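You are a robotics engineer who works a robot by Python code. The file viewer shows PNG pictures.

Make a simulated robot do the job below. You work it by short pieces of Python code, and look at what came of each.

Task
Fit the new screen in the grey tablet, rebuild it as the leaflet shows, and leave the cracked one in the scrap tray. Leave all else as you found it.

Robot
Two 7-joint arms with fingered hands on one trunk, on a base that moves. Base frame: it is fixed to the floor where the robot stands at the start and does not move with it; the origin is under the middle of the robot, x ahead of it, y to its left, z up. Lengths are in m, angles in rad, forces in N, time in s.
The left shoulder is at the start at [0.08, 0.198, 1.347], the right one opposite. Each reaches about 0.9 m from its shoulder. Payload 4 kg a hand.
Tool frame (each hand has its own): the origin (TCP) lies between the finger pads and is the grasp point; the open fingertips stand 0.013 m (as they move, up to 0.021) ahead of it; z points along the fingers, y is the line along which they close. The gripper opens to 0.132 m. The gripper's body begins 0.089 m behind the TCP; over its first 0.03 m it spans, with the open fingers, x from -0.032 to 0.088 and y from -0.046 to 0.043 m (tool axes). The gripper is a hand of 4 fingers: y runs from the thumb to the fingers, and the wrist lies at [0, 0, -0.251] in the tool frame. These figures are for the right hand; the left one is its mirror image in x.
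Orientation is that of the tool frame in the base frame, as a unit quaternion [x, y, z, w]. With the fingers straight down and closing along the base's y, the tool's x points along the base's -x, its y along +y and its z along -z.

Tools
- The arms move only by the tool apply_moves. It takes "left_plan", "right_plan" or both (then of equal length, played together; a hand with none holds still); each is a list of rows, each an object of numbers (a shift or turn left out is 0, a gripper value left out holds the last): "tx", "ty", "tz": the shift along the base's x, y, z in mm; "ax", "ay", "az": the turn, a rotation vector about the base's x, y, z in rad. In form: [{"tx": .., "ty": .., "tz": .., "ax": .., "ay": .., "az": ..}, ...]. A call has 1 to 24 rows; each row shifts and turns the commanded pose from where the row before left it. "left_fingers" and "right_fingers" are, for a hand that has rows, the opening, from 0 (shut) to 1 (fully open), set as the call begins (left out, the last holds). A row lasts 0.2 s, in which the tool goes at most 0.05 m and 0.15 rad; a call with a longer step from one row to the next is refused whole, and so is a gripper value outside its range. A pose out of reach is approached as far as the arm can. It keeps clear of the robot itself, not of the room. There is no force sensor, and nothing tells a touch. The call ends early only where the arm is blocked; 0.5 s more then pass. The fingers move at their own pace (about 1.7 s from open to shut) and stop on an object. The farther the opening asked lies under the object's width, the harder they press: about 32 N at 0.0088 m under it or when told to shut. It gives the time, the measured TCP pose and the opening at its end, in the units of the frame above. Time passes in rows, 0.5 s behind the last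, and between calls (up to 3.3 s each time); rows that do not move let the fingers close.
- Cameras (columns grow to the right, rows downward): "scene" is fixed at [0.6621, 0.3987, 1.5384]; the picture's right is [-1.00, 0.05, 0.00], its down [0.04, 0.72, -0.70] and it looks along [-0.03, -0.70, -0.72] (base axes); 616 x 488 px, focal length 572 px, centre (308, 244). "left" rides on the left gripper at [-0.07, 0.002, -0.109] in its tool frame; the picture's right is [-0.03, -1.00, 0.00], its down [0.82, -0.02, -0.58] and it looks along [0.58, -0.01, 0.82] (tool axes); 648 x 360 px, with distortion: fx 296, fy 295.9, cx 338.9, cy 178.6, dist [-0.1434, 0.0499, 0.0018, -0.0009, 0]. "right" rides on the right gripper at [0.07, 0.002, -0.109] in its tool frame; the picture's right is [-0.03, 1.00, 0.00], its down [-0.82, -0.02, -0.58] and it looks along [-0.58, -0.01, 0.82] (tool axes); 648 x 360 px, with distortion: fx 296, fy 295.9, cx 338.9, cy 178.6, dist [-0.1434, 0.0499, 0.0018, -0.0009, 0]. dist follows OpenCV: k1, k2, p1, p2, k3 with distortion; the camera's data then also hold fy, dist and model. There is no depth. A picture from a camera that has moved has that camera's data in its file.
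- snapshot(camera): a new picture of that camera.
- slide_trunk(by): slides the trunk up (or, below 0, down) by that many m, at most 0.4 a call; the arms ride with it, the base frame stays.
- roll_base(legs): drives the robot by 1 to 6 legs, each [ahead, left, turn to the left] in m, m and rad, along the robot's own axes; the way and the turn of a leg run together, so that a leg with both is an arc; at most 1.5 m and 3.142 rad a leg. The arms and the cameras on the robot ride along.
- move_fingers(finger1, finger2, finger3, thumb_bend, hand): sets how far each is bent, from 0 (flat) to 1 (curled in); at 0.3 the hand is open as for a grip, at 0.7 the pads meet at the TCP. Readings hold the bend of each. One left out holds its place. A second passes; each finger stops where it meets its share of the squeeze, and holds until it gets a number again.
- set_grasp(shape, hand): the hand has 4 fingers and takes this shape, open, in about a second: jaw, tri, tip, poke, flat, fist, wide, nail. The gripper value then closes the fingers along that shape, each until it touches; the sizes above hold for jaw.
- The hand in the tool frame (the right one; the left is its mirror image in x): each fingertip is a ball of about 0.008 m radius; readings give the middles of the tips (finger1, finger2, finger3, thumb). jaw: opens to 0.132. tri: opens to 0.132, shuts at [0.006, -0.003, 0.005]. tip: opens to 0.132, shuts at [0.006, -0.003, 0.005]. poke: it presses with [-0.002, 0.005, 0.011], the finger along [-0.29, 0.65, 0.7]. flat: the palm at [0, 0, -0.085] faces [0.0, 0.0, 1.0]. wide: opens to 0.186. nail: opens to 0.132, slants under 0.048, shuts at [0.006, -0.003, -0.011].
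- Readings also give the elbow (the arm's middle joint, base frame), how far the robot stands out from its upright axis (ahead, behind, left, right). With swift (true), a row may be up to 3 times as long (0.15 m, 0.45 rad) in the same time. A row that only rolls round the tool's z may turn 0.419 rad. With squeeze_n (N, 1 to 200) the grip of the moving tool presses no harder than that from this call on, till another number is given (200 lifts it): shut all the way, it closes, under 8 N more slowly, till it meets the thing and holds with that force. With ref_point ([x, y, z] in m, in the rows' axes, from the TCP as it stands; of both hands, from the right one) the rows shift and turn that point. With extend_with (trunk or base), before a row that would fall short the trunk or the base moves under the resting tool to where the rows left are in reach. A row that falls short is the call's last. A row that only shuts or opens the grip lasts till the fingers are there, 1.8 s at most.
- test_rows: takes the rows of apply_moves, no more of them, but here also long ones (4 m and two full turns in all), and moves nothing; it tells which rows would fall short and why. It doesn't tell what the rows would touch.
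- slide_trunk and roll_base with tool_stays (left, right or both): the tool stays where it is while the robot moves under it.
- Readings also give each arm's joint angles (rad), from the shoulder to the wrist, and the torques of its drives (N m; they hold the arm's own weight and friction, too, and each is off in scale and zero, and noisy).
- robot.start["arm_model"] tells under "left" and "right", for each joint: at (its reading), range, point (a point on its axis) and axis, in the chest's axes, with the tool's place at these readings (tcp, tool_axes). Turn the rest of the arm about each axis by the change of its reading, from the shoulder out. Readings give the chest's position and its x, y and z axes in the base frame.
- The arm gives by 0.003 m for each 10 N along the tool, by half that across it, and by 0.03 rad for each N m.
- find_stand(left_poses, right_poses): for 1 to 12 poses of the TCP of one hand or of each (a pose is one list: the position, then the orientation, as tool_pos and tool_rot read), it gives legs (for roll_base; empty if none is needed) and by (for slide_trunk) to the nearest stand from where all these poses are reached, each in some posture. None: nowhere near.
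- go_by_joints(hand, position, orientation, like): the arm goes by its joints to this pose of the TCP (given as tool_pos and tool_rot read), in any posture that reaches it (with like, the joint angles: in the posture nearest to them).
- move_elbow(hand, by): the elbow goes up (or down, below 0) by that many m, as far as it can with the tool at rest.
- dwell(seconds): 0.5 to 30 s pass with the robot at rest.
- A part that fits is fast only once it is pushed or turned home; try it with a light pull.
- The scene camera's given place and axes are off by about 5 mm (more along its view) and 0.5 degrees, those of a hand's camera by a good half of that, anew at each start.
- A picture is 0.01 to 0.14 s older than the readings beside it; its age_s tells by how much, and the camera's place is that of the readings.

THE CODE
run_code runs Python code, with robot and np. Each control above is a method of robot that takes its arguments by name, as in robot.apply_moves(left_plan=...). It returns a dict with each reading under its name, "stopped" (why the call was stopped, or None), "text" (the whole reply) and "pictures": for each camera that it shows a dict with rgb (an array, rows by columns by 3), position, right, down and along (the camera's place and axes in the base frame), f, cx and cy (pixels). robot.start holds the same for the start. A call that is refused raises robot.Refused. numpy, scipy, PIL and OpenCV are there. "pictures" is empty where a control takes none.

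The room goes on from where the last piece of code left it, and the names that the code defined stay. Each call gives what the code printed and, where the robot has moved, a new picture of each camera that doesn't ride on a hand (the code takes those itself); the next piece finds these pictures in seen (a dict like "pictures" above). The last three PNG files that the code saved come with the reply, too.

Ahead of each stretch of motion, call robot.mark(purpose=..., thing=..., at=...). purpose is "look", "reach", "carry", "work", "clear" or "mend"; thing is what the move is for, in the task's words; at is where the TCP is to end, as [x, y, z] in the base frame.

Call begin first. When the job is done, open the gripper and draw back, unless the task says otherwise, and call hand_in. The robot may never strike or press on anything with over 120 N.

Request:
begin()

```text
The code runs in /workdir/runs/start0.
time: 0.0
left_tool_pos: [0.3808, 0.0775, 0.9993]
left_tool_rot: [0.001, 1.0, -0.001, 0.0]
left_grip_width: 0.1319
left_shape: jaw
left_bend: [0.3, 0.3, 0.3, 0.3]
left_fingertips: [[-0.0186, 0.0744, 0.005], [0.0172, 0.0745, 0.005], [0.0179, -0.0743, 0.0057], [-0.0176, -0.0741, 0.0046]]
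left_joint angles: [-0.38, -0.754, 1.613, 1.194, 1.885, 2.82, -2.447]
left_joint torques: [0.78, 6.48, 10.62, 6.18, 0.05, 0.05, -0.03]
left_elbow: [0.113, 0.1865, 1.1396]
right_tool_pos: [0.3984, -0.2292, 0.9259]
right_tool_rot: [0.001, 1.0, 0.0, 0.0]
right_grip_width: 0.1319
right_shape: jaw
right_bend: [0.3, 0.3, 0.3, 0.3]
right_fingertips: [[0.0178, 0.0737, 0.0055], [-0.0179, 0.0745, 0.0054], [-0.0179, -0.0737, 0.0048], [0.0183, -0.0737, 0.0052]]
right_joint angles: [0.098, -0.569, 1.115, 1.468, 1.991, 2.7, 0.323]
right_joint torques: [0.1, 8.52, 15.19, 5.06, -0.03, 0.04, -0.02]
right_elbow: [0.1082, -0.1977, 1.0835]
trunk travel left (down, up): [-0.756, 0.084]
robot x, y, heading: [-0.0022, 0.0015, 0.001]
stands out: [0.476, 0.275, 0.313, 0.312]
chest position: [0.0025, 0.0002, 1.3474]
chest axes: [[1.0, 0.0, -0.0012], [0.0, 1.0, 0.0003], [0.0012, -0.0003, 1.0]]
at 0 s; pictures: scene
```

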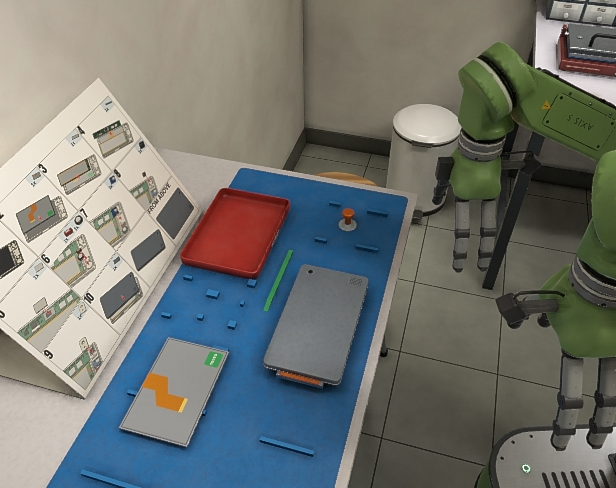

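```python
from PIL import Image
import cv2, json
print(robot.start.keys())
print(robot.start['text'][:3000])
def save(p,name,scale=1,crop=None):
    im=Image.fromarray(p['rgb'] if isinstance(p,dict) else p)
    if crop: im=im.crop(crop)
    if scale!=1: im=im.resize((int(im.width*scale),int(im.height*scale)),Image.LANCZOS)
    im.save(name)
S=robot.snapshot(camera='scene')
print(S.keys(), S['pictures'].keys())
ps=S['pictures']['scene']
print({k:v for k,v in ps.items() if k!='rgb'})
pl=robot.snapshot(camera='left')['pictures']['left']
pr=robot.snapshot(camera='right')['pictures']['right']
print({k:v for k,v in pl.items() if k!='rgb'})
save(ps,'s.png',2.5); save(pl,'l.png',2); save(pr,'r.png',2)
print(robot.start['arm_model'])
```

```text
dict_keys(['stopped', 'text', 'time', 'left_tool_pos', 'left_tool_rot', 'left_grip_width', 'left_shape', 'left_bend', 'left_fingertips', 'left_joint angles', 'left_joint torques', 'left_elbow', 'right_tool_pos', 'right_tool_rot', 'right_grip_width', 'right_shape', 'right_bend', 'right_fingertips', 'right_joint angles', 'right_joint torques', 'right_elbow', 'trunk travel left (down, up)', 'robot x, y, heading', 'stands out', 'chest position', 'chest axes', 'pictures', 'arm_model'])
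time: 0.0
left_tool_pos: [0.3808, 0.0775, 0.9993]
left_tool_rot: [0.001, 1.0, -0.001, 0.0]
left_grip_width: 0.1319
left_shape: jaw
left_bend: [0.3, 0.3, 0.3, 0.3]
left_fingertips: [[-0.0186, 0.0744, 0.005], [0.0172, 0.0745, 0.005], [0.0179, -0.0743, 0.0057], [-0.0176, -0.0741, 0.0046]]
left_joint angles: [-0.38, -0.754, 1.613, 1.194, 1.885, 2.82, -2.447]
left_joint torques: [0.78, 6.48, 10.62, 6.18, 0.05, 0.05, -0.03]
left_elbow: [0.113, 0.1865, 1.1396]
right_tool_pos: [0.3984, -0.2292, 0.9259]
right_tool_rot: [0.001, 1.0, 0.0, 0.0]
right_grip_width: 0.1319
right_shape: jaw
right_bend: [0.3, 0.3, 0.3, 0.3]
right_fingertips: [[0.0178, 0.0737, 0.0055], [-0.0179, 0.0745, 0.0054], [-0.0179, -0.0737, 0.0048], [0.0183, -0.0737, 0.0052]]
right_joint angles: [0.098, -0.569, 1.115, 1.468, 1.991, 2.7, 0.323]
right_joint torques: [0.1, 8.52, 15.19, 5.06, -0.03, 0.04, -0.02]
right_elbow: [0.1082, -0.1977, 1.0835]
trunk travel left (down, up): [-0.756, 0.084]
robot x, y, heading: [-0.0022, 0.0015, 0.001]
stands out: [0.476, 0.275, 0.313, 0.312]
chest position: [0.0025, 0.0002, 1.3474]
chest axes: [[1.0, 0.0, -0.0012], [0.0, 1.0, 0.0003], [0.0012, -0.0003, 1.0]]
dict_keys(['stopped', 'text', 'taken', 'pictures']) dict_keys(['scene'])
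{'position': array([0.6621, 0.3987, 1.5384]), 'right': array([-0.9988,  0.0498,  0.    ]), 'down': array([ 0.0357,  0.7161, -0.697 ]), 'along': array([-0.0347, -0.6962, -0.717 ]), 'f': 572.0, 'cx': 308.0, 'cy': 244.0, 'age_s': 0.031}
{'position': array([0.4513, 0.0793, 1.1077]), 'right': array([ 2.530e-02, -9.997e-01,  4.000e-04]), 'down': array([-0.8148, -0.0204,  0.5795]), 'along': array([-0.5793, -0.015 , -0.815 ]), 'f': 296.0, 'cx': 338.9, 'cy': 178.6, 'fy': 295.9, 'dist': array([-0.1434,  0.0499,  0.0018, -0.0009,  0.    ]), 'model': 'radial', 'age_s': 0.054}
{'left': {'at': [-0.38013, -0.75485, 1.61199, 1.19328, 1.88478, 2.81975, -2.4473], 'range': [[-1.8675, 1.8675], [-1.15192, 2.16421], [-0.45379, 1.65806], [0.03491, 2.56563], [-2.86234, 2.86234], [-2.86234, 2.86234], [-3.00197, 3.00197]], 'point': [[0.0783, 0.1979, 0.1002], [0.0784, 0.1979, 0.0002], [-0.0283, 0.2406, -0.1223], [0.1116, 0.1847, -0.2048], [0.2075, 0.1464, -0.1916], [0.3783, 0.0781, -0.0956], [0.3784, 0.078, -0.1656]], 'axis': [[-0.0012, 0.0003, 1.0], [-0.3711, -0.9286, -0.0002], [-0.3711, -0.9286, -0.0002], [-0.3711, -0.9286, -0.0002], [-0.8232, 0.3291, -0.4626], [-0.6664, 0.5542, 0.4989], [-0.0015, 0.0006, 1.0]], 'slides': [False, False, False, False, False, False, False], 'tcp': [0.3787, 0.0779, -0.3469], 'tool_axes': [[-1.0, -0.0002, -0.0015], [-0.0002, 1.0, -0.0006], [0.0015, -0.0006, -1.0]]}, 'right': {'at': [0.09791, -0.56968, 1.11457, 1.46835, 1.99212, 2.70072, 0.32358], 'range': [[-1.8675, 1.8675], [-1.15192, 2.16421], [-0.45379, 1.65806], [0.03491, 2.56563], [-2.86234, 2.86234], [-2.86234, 2.86234], [-3.00197, 3.00197]], 'point': [[0.0783, -0.1971, 0.1003], [0.0784, -0.1972, 0.0003], [-0.0116, -0.1884, -0.1412], [0.1059, -0.1999, -0.266], [0.2091, -0.21, -0.2567], [0.3955, -0.2283, -0.1676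], [0.3957, -0.2283, -0.2376]], 'axis': [[0.0012, -0.0003, -1.0], [-0.0977, -0.9952, 0.0002], [-0.0977, -0.9952, 0.0002], [-0.0977, -0.9952, 0.0002], [0.8988, -0.0882, 0.4294], [0.8218, 0.2751, -0.499], [0.0015, -0.0001, -1.0]], 'slides': [False, False, False, False, False, False, False], 'tcp': [0.3959, -0.2283, -0.4189], 'tool_axes': [[-1.0, 0.0002, -0.0015], [0.0002, 1.0, -0.0001], [0.0015, -0.0001, -1.0]]}}
at 0 s; pictures: s.png, l.png, r.png
```

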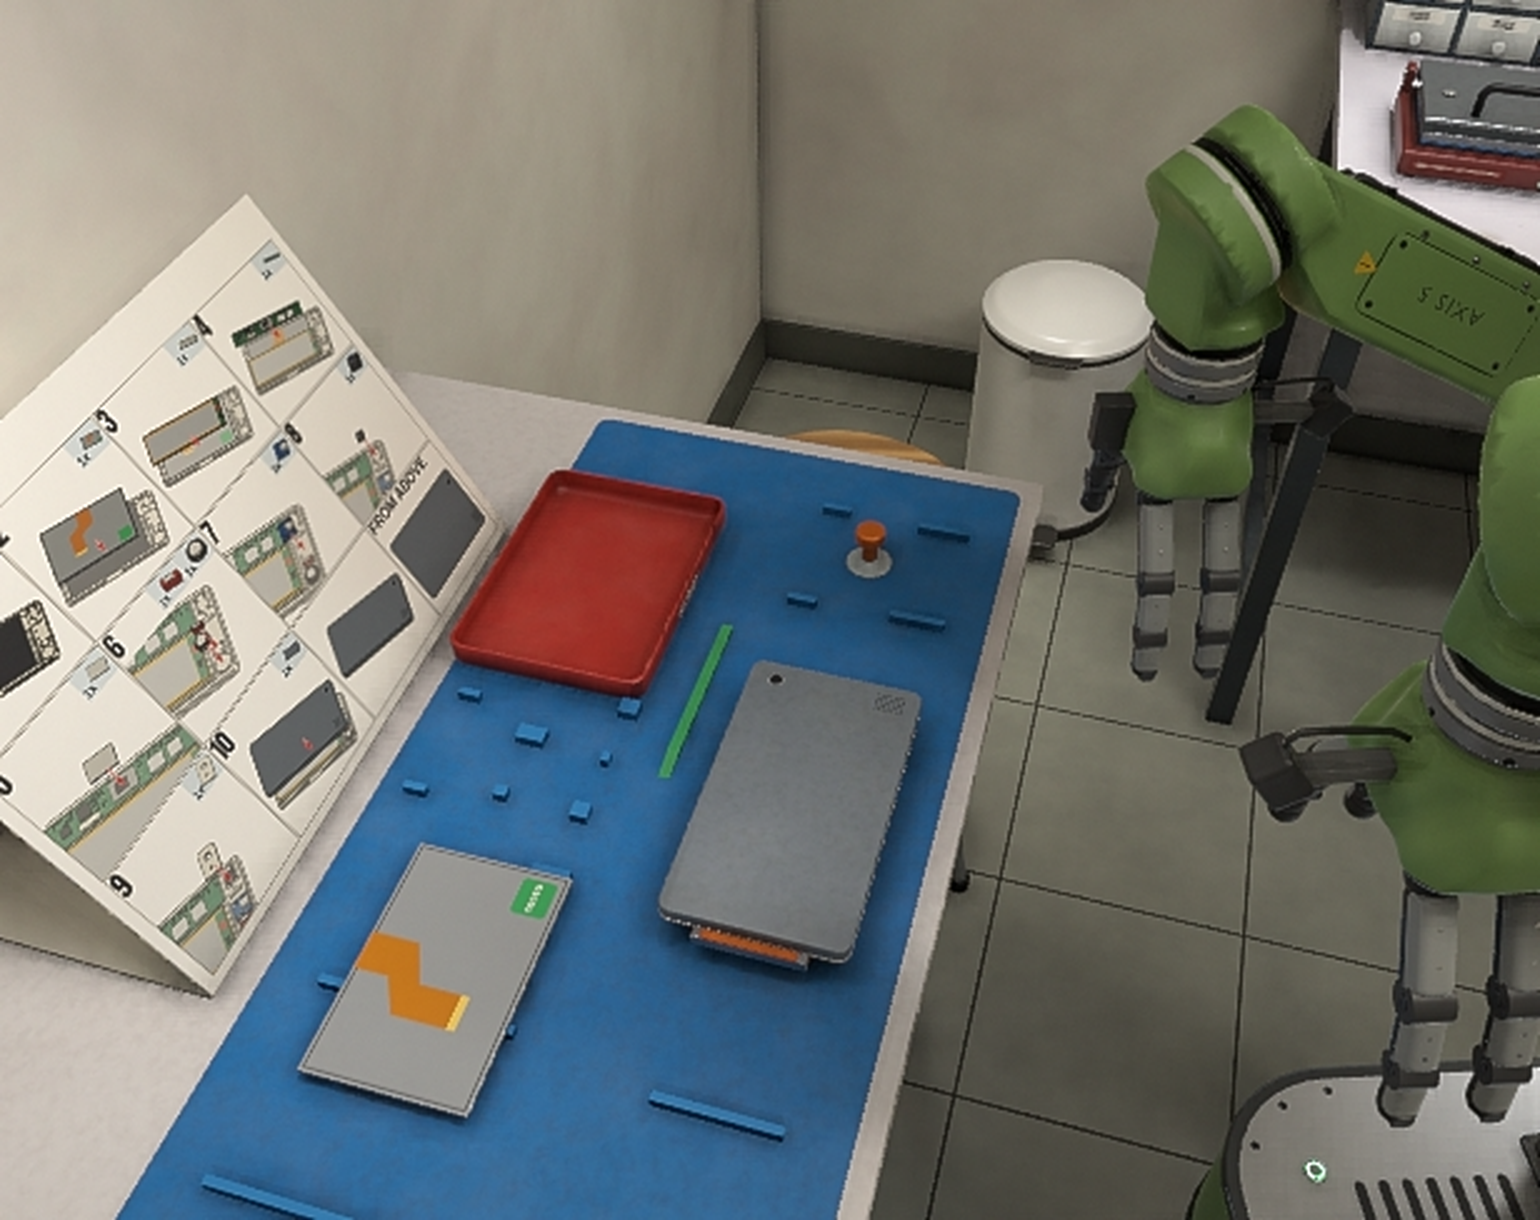

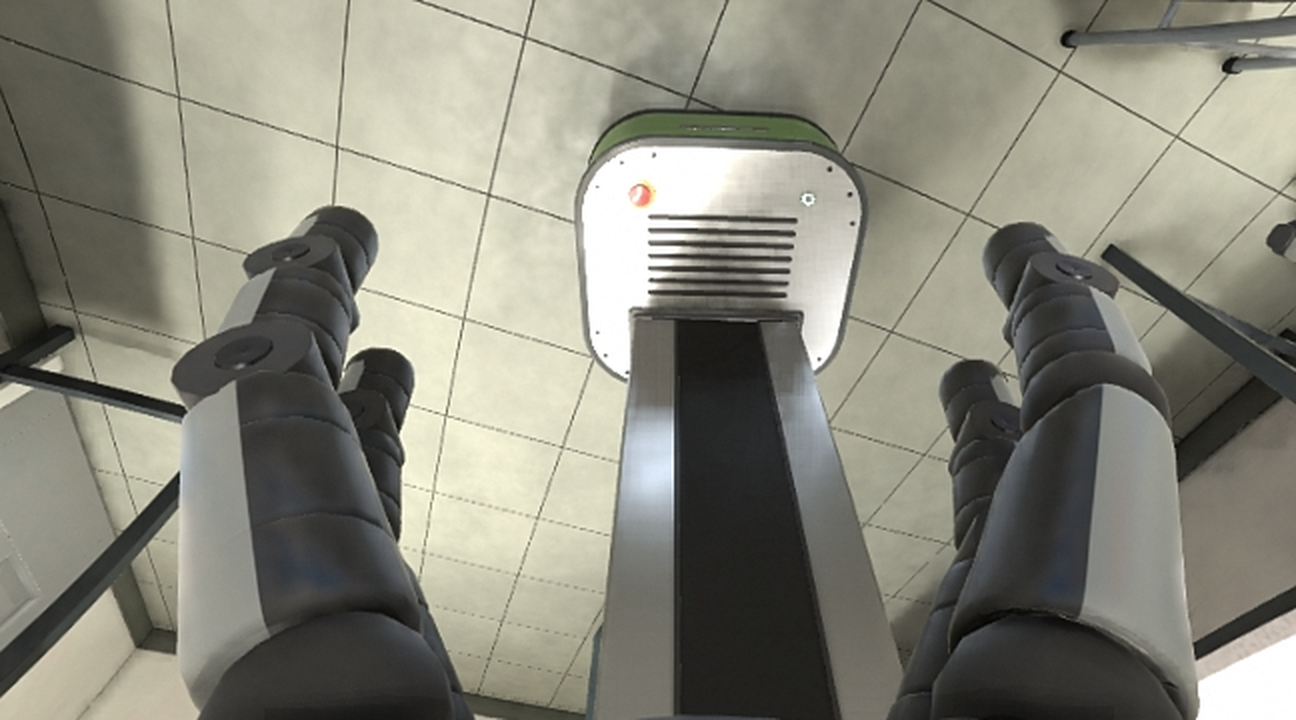

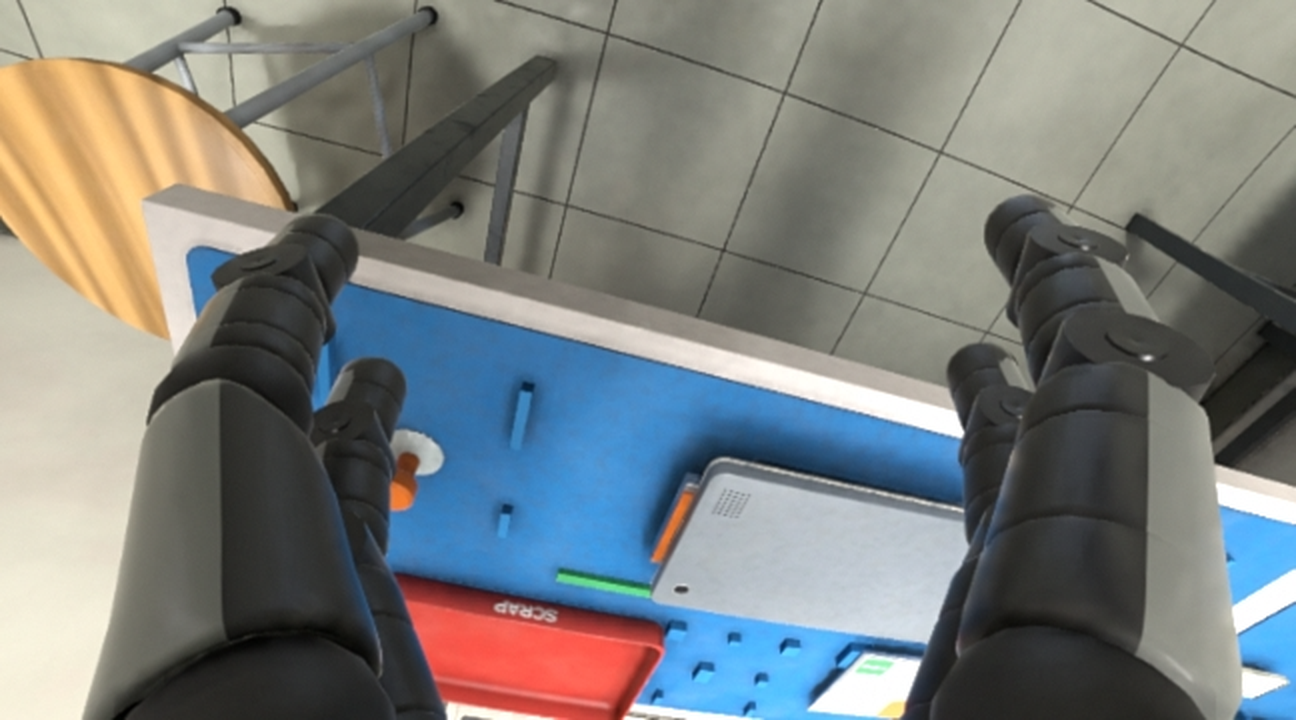

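```python
from scipy.spatial.transform import Rotation as Rot
def cam_R(p): return np.array([p['right'],p['down'],p['along']],float)
def cam_K(p): return np.array([[p['f'],0,p['cx']],[0,p.get('fy',p['f']),p['cy']],[0,0,1.]])
def cam_d(p): return np.array(p.get('dist',np.zeros(5)),float)
def ray(p,uv):
    u=cv2.undistortPointsIter(np.array([[uv]],float),cam_K(p),cam_d(p),None,None,(3,100,1e-10))[0,0]
    d=cam_R(p).T@np.array([u[0],u[1],1.]); return np.array(p['position'],float),d/np.linalg.norm(d)
def proj(p,P):
    P=np.atleast_2d(np.array(P,float)); Pc=(P-np.array(p['position']))@cam_R(p).T
    x=Pc[:,0]/Pc[:,2]; y=Pc[:,1]/Pc[:,2]; k1,k2,p1,p2,k3=cam_d(p); r2=x*x+y*y
    f=1+k1*r2+k2*r2**2+k3*r2**3
    xd=x*f+2*p1*x*y+p2*(r2+2*x*x); yd=y*f+p1*(r2+2*y*y)+2*p2*x*y
    K=cam_K(p); out=np.stack([K[0,0]*xd+K[0,2],K[1,1]*yd+K[1,2]],1)
    out[(Pc[:,2]<=0)|(r2>3.5)]=-1e4
    return out
def onz(p,uv,z):
    o,d=ray(p,uv); return o+d*(z-o[2])/d[2]
def tri(obs):
    A=np.zeros((3,3));b=np.zeros(3);rs=[]
    for p,uv in obs:
        o,d=ray(p,uv); M=np.eye(3)-np.outer(d,d); A+=M; b+=M@o; rs.append((o,M))
    X=np.linalg.solve(A,b); return X,[float(np.linalg.norm(M@(X-o))) for o,M in rs]
np.set_printoptions(precision=4,suppress=True,linewidth=160)
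def s2(u,v): return ((u+0.5)/2.5-0.5,(v+0.5)/2.5-0.5)
def h2(u,v): return ((u+0.5)/2-0.5,(v+0.5)/2-0.5)
print('cam hole',tri([(ps,s2(776,680)),(pr,h2(681,589))]))
print('speaker',tri([(ps,s2(890,704)),(pr,h2(731,503))]))
print('table corner',tri([(ps,s2(1042,485)),(pr,h2(143,201))]))
print('green end',tri([(ps,s2(727,626)),(pr,h2(557,577))]))
print('cup',tri([(ps,s2(869,562)),(pr,h2(415,454))]))
save(ps,'a.png',5,(0,70,210,410))
save(ps,'b.png',6,(230,240,400,410))
save(pr,'c.png',4,(170,170,500,360))
```

```text
cam hole (array([ 0.6304, -0.2291,  0.8361]), [0.00739421131264536, 0.0073942113126453145])
speaker (array([ 0.5581, -0.2032,  0.8355]), [0.006180217687141963, 0.006180217687141968])
table corner (array([ 0.404 , -0.4613,  0.7966]), [0.007892507535284737, 0.007892507535284917])
green end (array([ 0.6605, -0.3097,  0.8063]), [0.008284255758652546, 0.008284255758652362])
cup (array([ 0.5522, -0.3736,  0.8027]), [0.007946740283782942, 0.007946740283782968])
at 0 s; pictures: a.png, b.png, c.png
```

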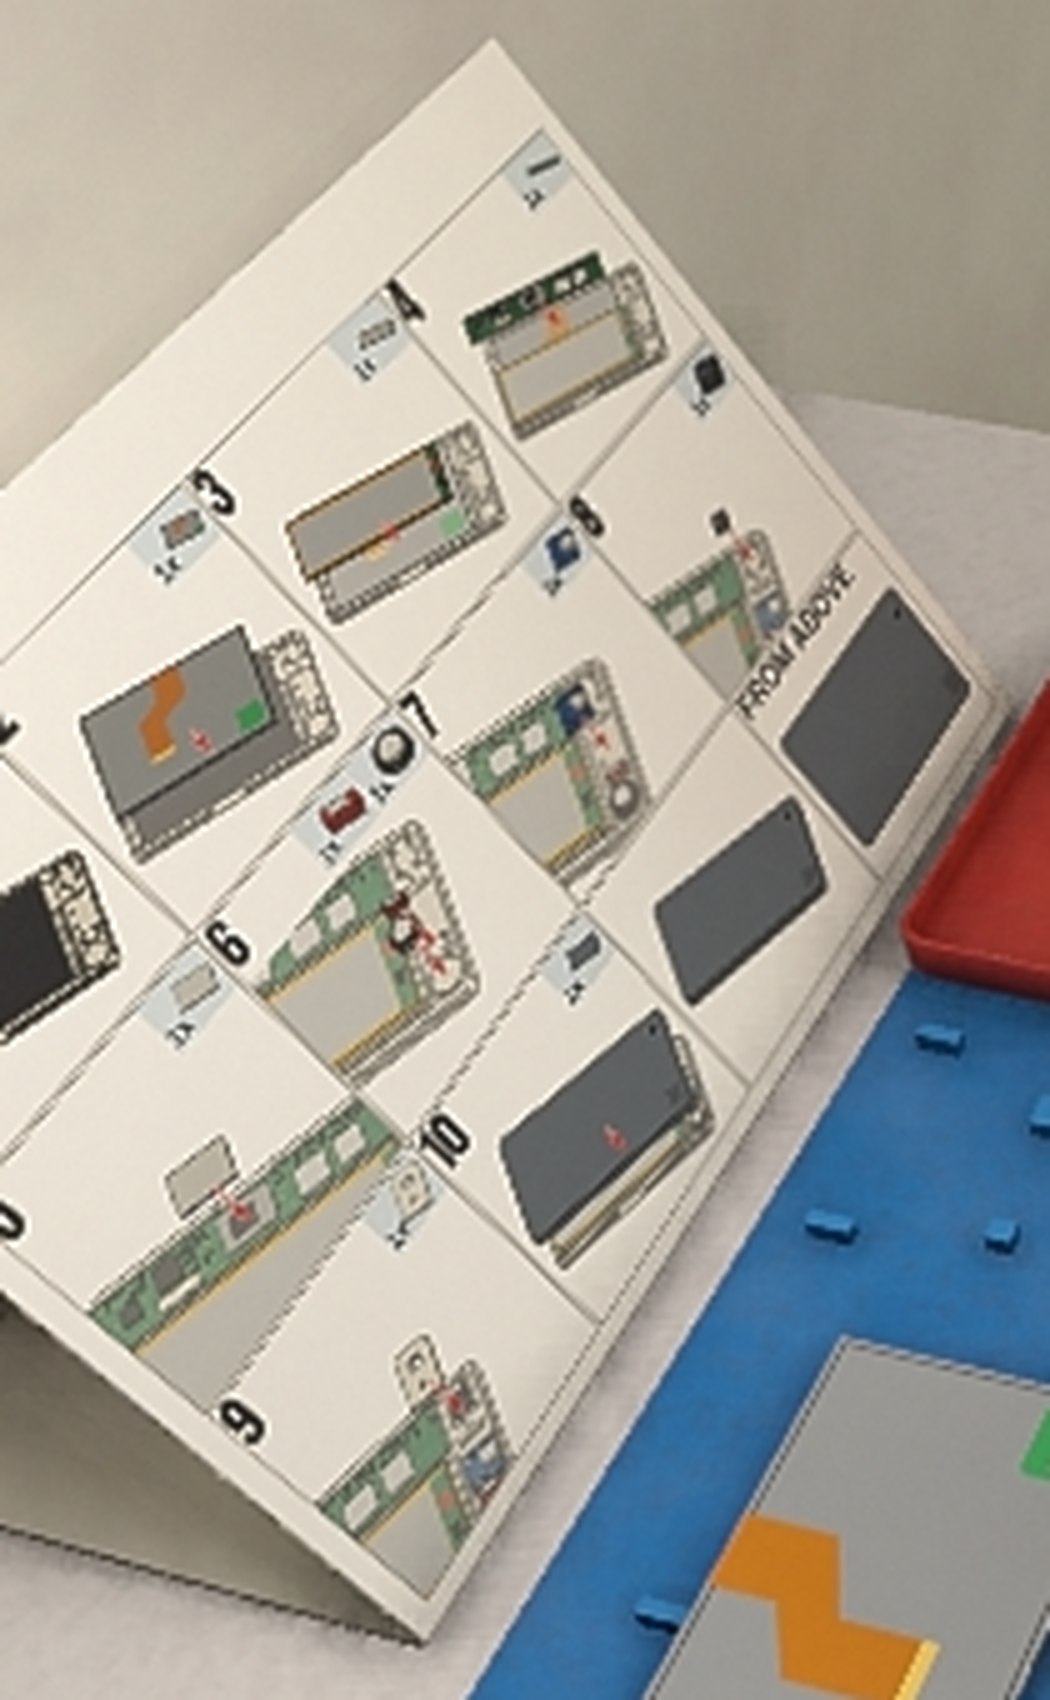

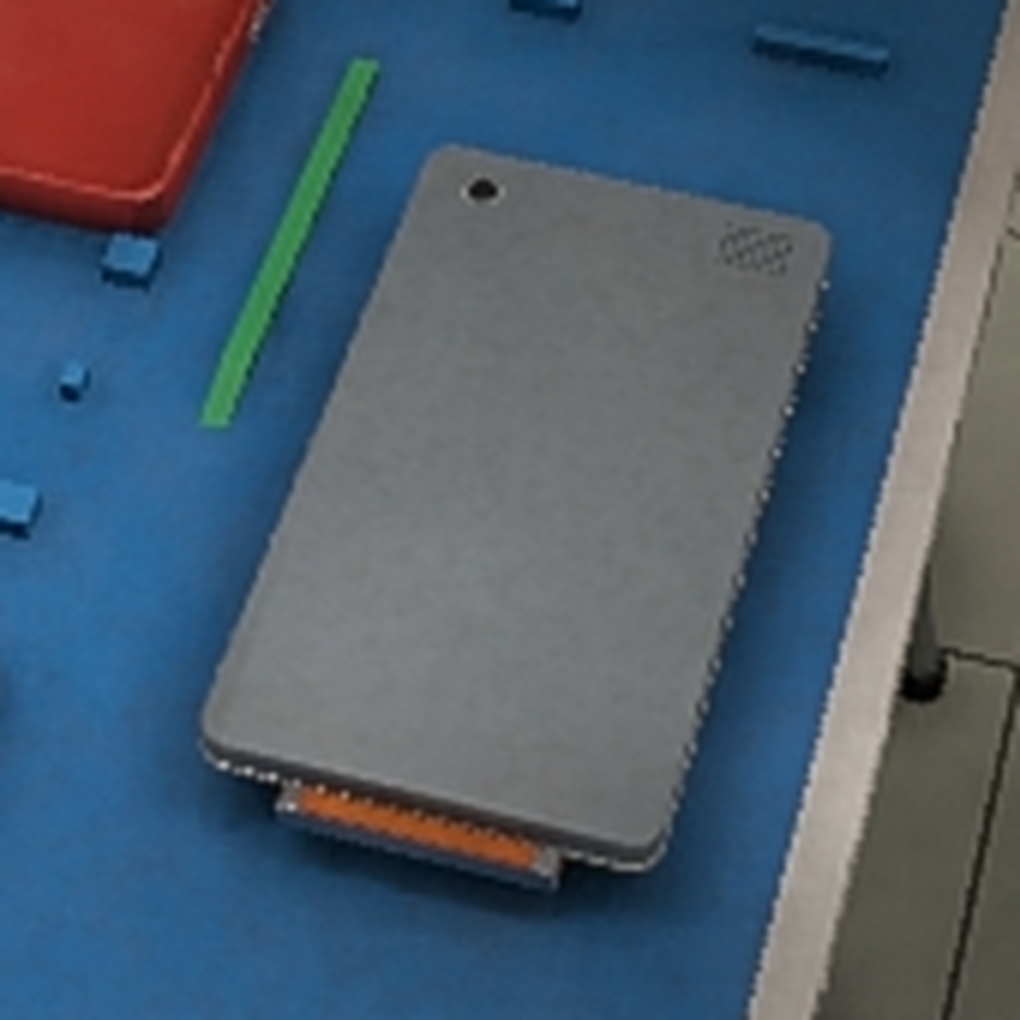

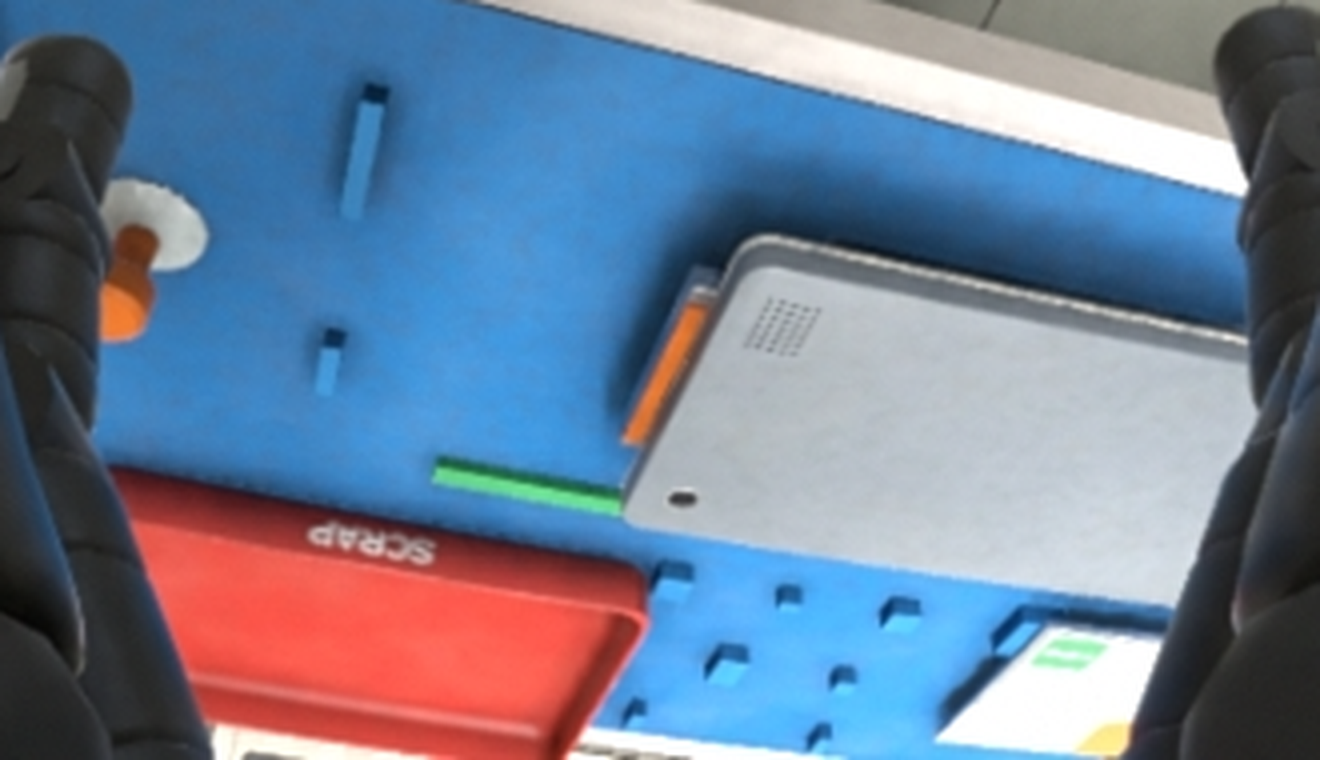

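```python
def ortho(p,c,z,half,res,ang=0,interp=cv2.INTER_CUBIC):
    # picture: up = +x (rotated by ang), left = +y ; half=(hx,hy)
    hx,hy=half; H=int(2*hx/res);W=int(2*hy/res)
    a=np.array([np.cos(ang),np.sin(ang)]);b=np.array([-np.sin(ang),np.cos(ang)])
    ii,jj=np.mgrid[0:H,0:W]
    u=hx-(ii+.5)*res; v=hy-(jj+.5)*res
    P=np.stack([c[0]+u*a[0]+v*b[0],c[1]+u*a[1]+v*b[1],np.full(u.shape,z)],-1).reshape(-1,3)
    uv=proj(p,P).reshape(H,W,2).astype(np.float32)
    return cv2.remap(p['rgb'],uv[...,0],uv[...,1],interp)
def grid(im,c,half,res,step,col=(255,255,0),alpha=0.35):
    hx,hy=half; ov=im.copy()
    xs=np.arange(np.ceil((c[0]-hx)/step),np.floor((c[0]+hx)/step)+1)*step
    ys=np.arange(np.ceil((c[1]-hy)/step),np.floor((c[1]+hy)/step)+1)*step
    for x in xs:
        i=int(round((c[0]+hx-x)/res-.5)); cv2.line(ov,(0,i),(im.shape[1],i),col,1)
    for y in ys:
        j=int(round((c[1]+hy-y)/res-.5)); cv2.line(ov,(j,0),(j,im.shape[0]),col,1)
    out=cv2.addWeighted(ov,alpha,im,1-alpha,0)
    for x in xs:
        i=int(round((c[0]+hx-x)/res-.5)); cv2.putText(out,'%.3f'%x,(2,i-2),0,0.4,col,1,cv2.LINE_AA)
    for y in ys:
        j=int(round((c[1]+hy-y)/res-.5)); cv2.putText(out,'%.3f'%y,(j+2,12),0,0.4,col,1,cv2.LINE_AA)
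    return out
c=(0.75,-0.12);half=(0.38,0.42)
im=ortho(ps,c,0.80,half,0.0006); save(grid(im,c,half,0.0006,0.05),'a.png')
A=onz(ps,s2(212,995),0.80);B=onz(ps,s2(503,530),0.80);print(A,B,np.linalg.norm(A-B),np.degrees(np.arctan2(*(A-B)[[1,0]])))
# leaflet plane
e=(B-A)/np.linalg.norm(B-A)
o,d=ray(ps,s2(247,195)); t=((B-o)@e)/(d@e); T=o+t*d; print(T,np.linalg.norm(T-B))
up=(T-B)/np.linalg.norm(T-B);print(up)
def planeview(p,O,e1,e2,w,h,res):
    H=int(h/res);W=int(w/res);ii,jj=np.mgrid[0:H,0:W]
    P=O+(jj[...,None]+.5)*res*e1+(h-(ii[...,None]+.5)*res)*e2
    uv=proj(p,P.reshape(-1,3)).reshape(H,W,2).astype(np.float32)
    return cv2.remap(p['rgb'],uv[...,0],uv[...,1],cv2.INTER_CUBIC)
save(planeview(ps,A,e,up,np.linalg.norm(A-B),np.linalg.norm(T-B),0.00025),'b.png')
```

```text
[ 0.9603 -0.0286  0.8   ] [ 0.8259 -0.4141  0.8   ] 0.40834486262125624 70.78406768386758
[ 0.9611 -0.4613  1.059 ] 0.2959131578073217
[ 0.4568 -0.1592  0.8752]
at 0 s; pictures: a.png, b.png
```

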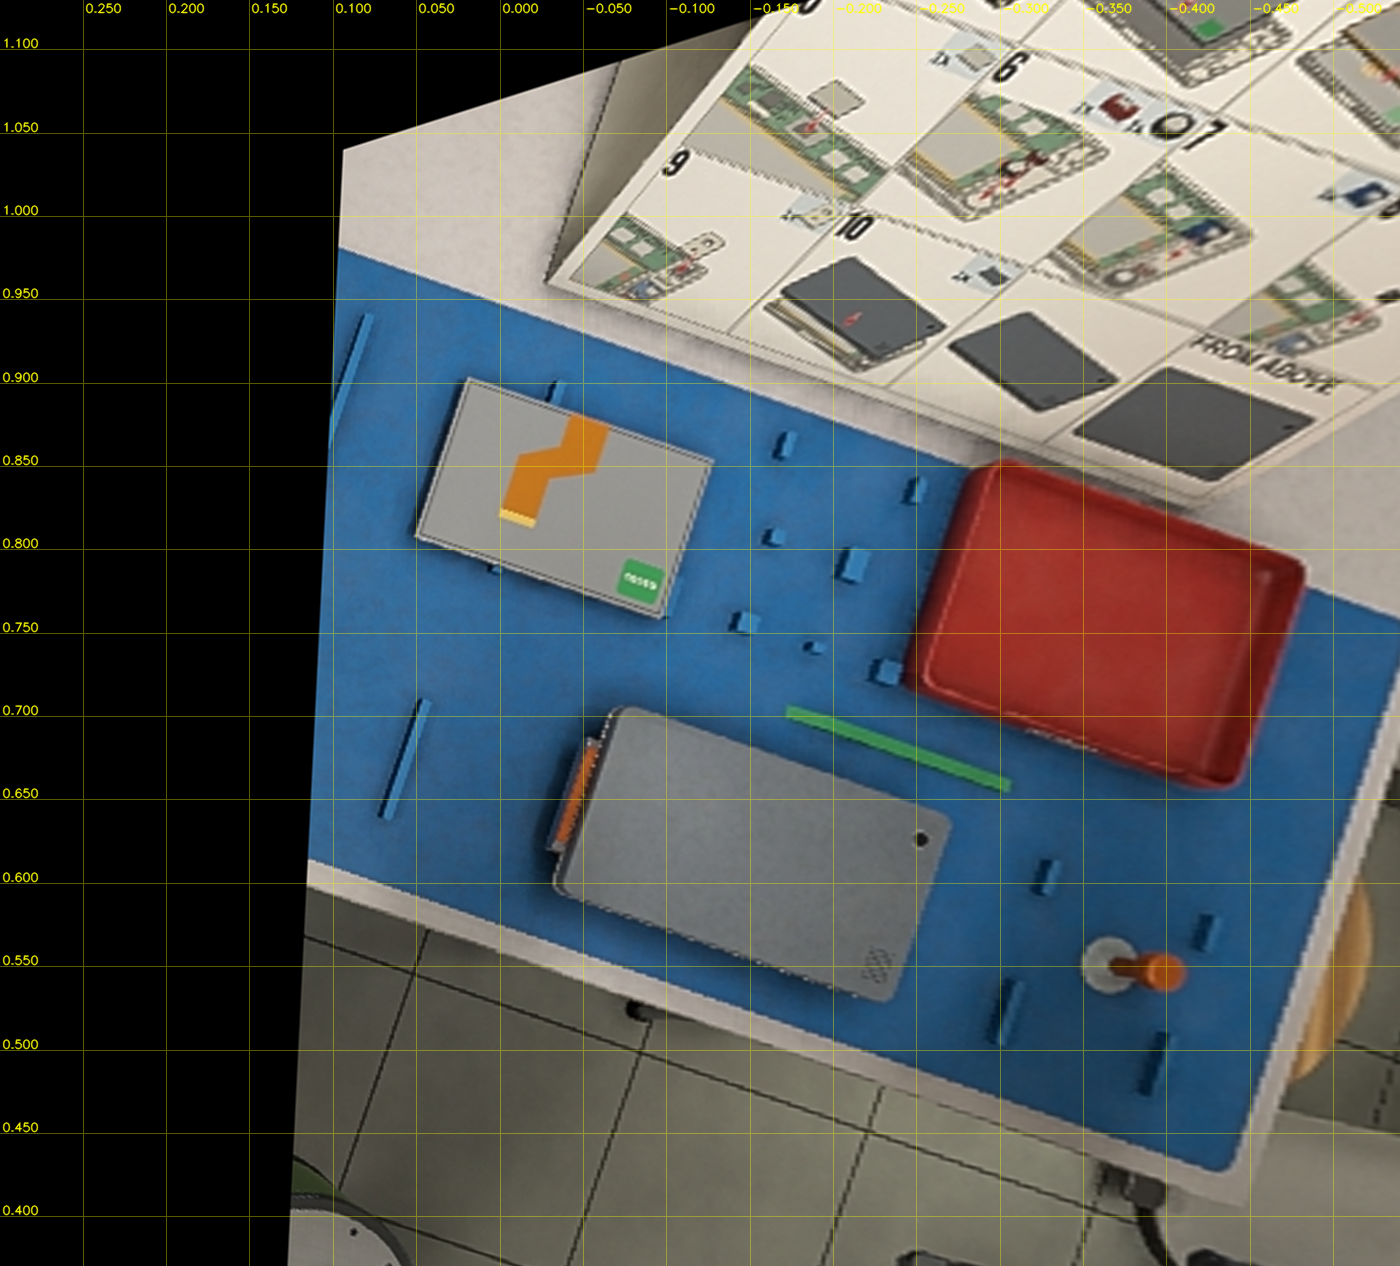

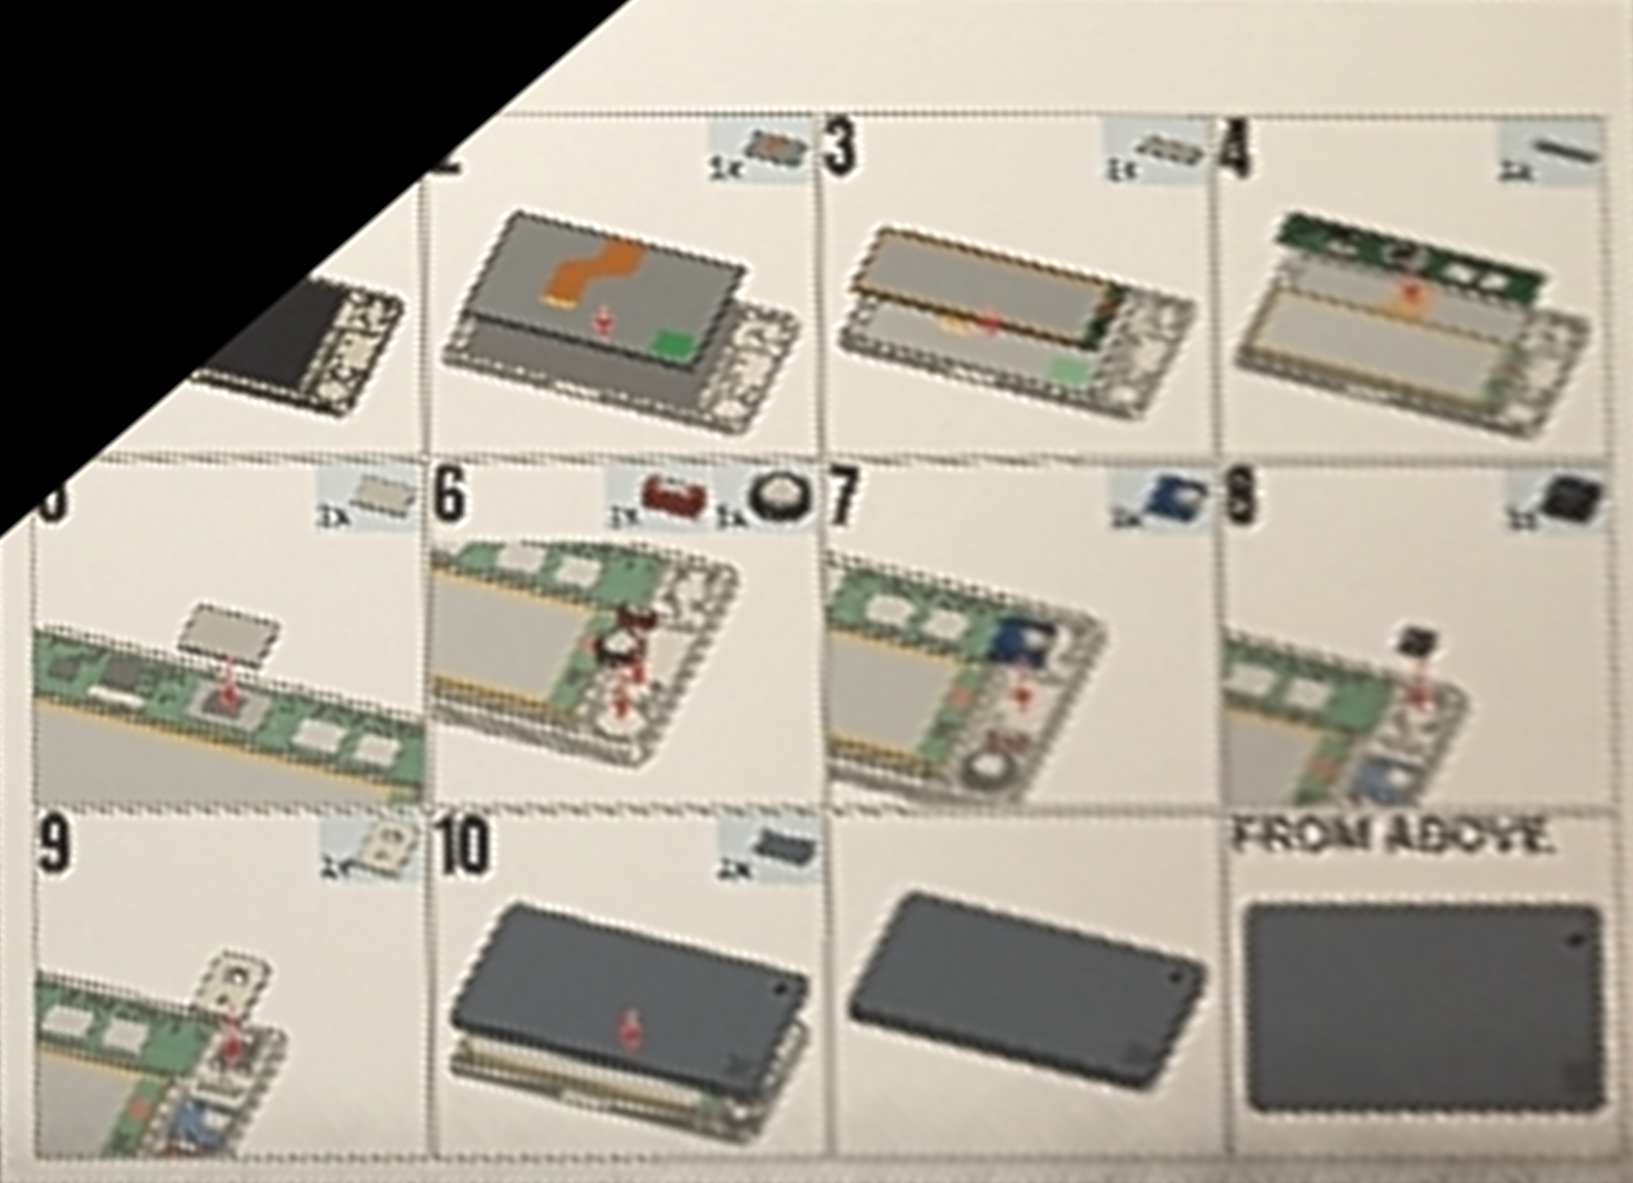

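```python
c=(0.75,0.05);half=(0.45,0.6)
im=ortho(pr,c,0.80,half,0.0009); save(grid(im,c,half,0.0009,0.1),'a.png')
save(pr,'b.png',6,(520,200,648,360))
E1=onz(pr,h2(215,247),0.80);E2=onz(pr,h2(955,438),0.80);print(E1,E2,np.degrees(np.arctan2(*(E2-E1)[[1,0]])))
E1=onz(ps,s2(1020,497),0.80);E2=onz(ps,s2(836,1219),0.80);print(E1,E2,np.degrees(np.arctan2(*(E2-E1)[[1,0]])))
```

```text
[ 0.4295 -0.4452  0.8   ] [ 0.5581 -0.0782  0.8   ] 70.68952363750809
[ 0.4259 -0.4323  0.8   ] [0.6147 0.115  0.8   ] 70.96803124841968
at 0 s; pictures: a.png, b.png
```

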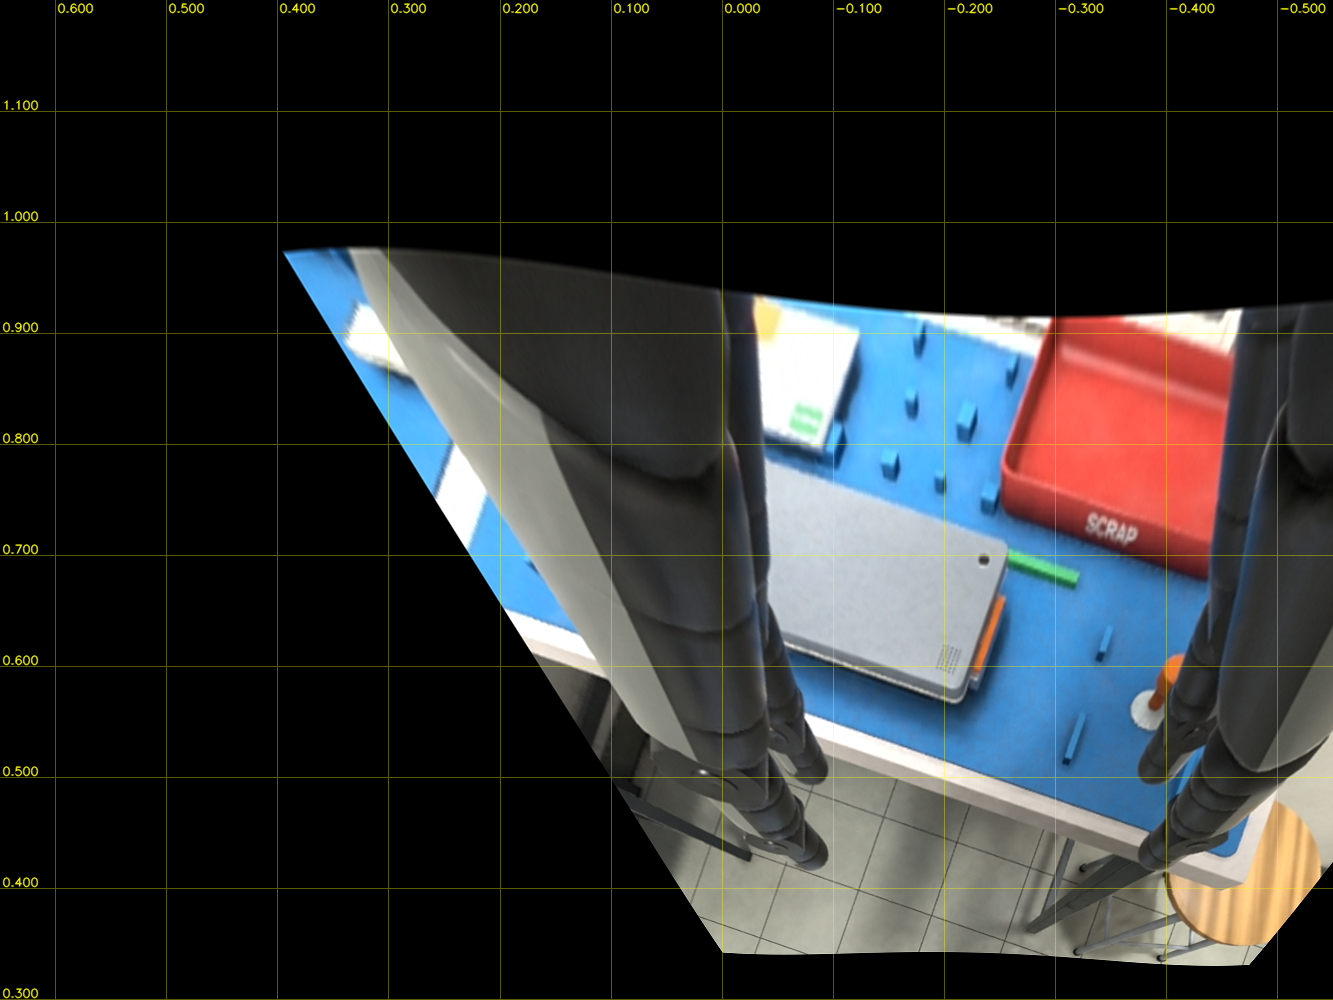

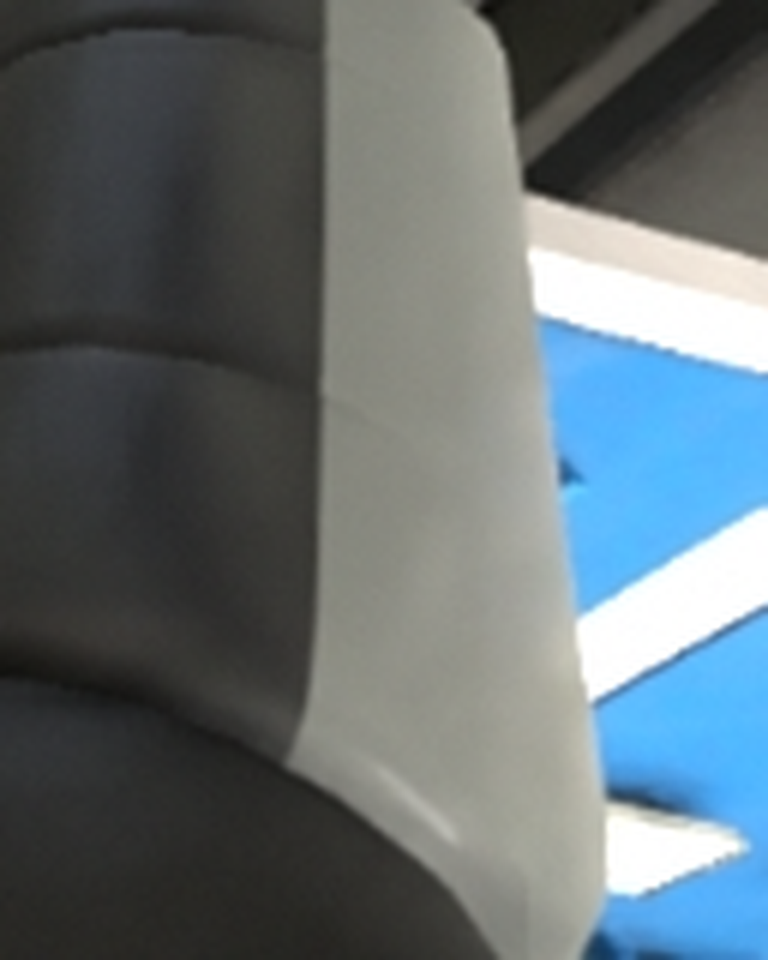

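```python
TH=np.radians(-19.2)
U=np.array([np.cos(TH),np.sin(TH),0]);V=np.array([-np.sin(TH),np.cos(TH),0]);Z=np.array([0,0,1.])
def W(u,v,z): return u*U+v*V+z*Z
def T_(P): P=np.array(P); return np.array([P@U,P@V,P[...,2]]).T
tgt=W(0.225,0.17,0)[:2]; cur=np.array(robot.start['robot x, y, heading'])
dth=TH-cur[2]; d=tgt-cur[:2]
c_,s_=np.cos(cur[2]),np.sin(cur[2]); d=np.array([[c_,s_],[-s_,c_]])@d
Vm=np.array([[np.sin(dth),-(1-np.cos(dth))],[1-np.cos(dth),np.sin(dth)]])/dth
al=np.linalg.solve(Vm,d);print(tgt,al,dth)
robot.mark(purpose='reach',thing='grey tablet',at=W(0.625,-0.06,0.926).tolist())
r=robot.roll_base(legs=[[float(al[0]),float(al[1]),float(dth)]])
print(r['text'])
pl1=robot.snapshot(camera='left')['pictures']['left']
pr1=robot.snapshot(camera='right')['pictures']['right']
save(pl1,'l.png',2); save(pr1,'r.png',2)
```

```text
[0.2684 0.0865] [0.2539 0.1295] -0.33610321638291124
time: 2.5
left_tool_pos: [0.6569, 0.0305, 0.9984]
left_tool_rot: [0.169, 0.986, 0.001, -0.002]
left_grip_width: 0.1319
left_shape: jaw
left_bend: [0.3, 0.3, 0.3, 0.3]
left_fingertips: [[-0.0186, 0.0744, 0.005], [0.0172, 0.0745, 0.005], [0.0179, -0.0743, 0.0057], [-0.0176, -0.0741, 0.0046]]
left_joint angles: [-0.379, -0.754, 1.614, 1.189, 1.885, 2.82, -2.449]
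left_joint torques: [0.93, 5.67, 10.7, 6.4, 0.08, 0.09, -0.02]
left_elbow: [0.4409, 0.2209, 1.1434]
right_tool_pos: [0.572, -0.2625, 0.9266]
right_tool_rot: [0.169, 0.986, 0.0, -0.002]
right_grip_width: 0.1319
right_shape: jaw
right_bend: [0.3, 0.3, 0.3, 0.3]
right_fingertips: [[0.0178, 0.0737, 0.0055], [-0.0179, 0.0745, 0.0054], [-0.0179, -0.0737, 0.0048], [0.0183, -0.0737, 0.0052]]
right_joint angles: [0.098, -0.569, 1.115, 1.466, 1.991, 2.702, 0.321]
right_joint torques: [-0.12, 7.76, 15.33, 5.04, -0.06, 0.04, 0.04]
right_elbow: [0.3034, -0.1424, 1.0807]
trunk travel left (down, up): [-0.756, 0.084]
robot x, y, heading: [0.2713, 0.0831, -0.336]
stands out: [0.478, 0.275, 0.313, 0.311]
chest position: [0.2737, 0.083, 1.3463]
chest axes: [[0.9433, -0.3319, -0.0026], [0.3319, 0.9433, -0.0002], [0.0026, -0.0007, 1.0]]
at 3 s; pictures: scene, l.png, r.png
```

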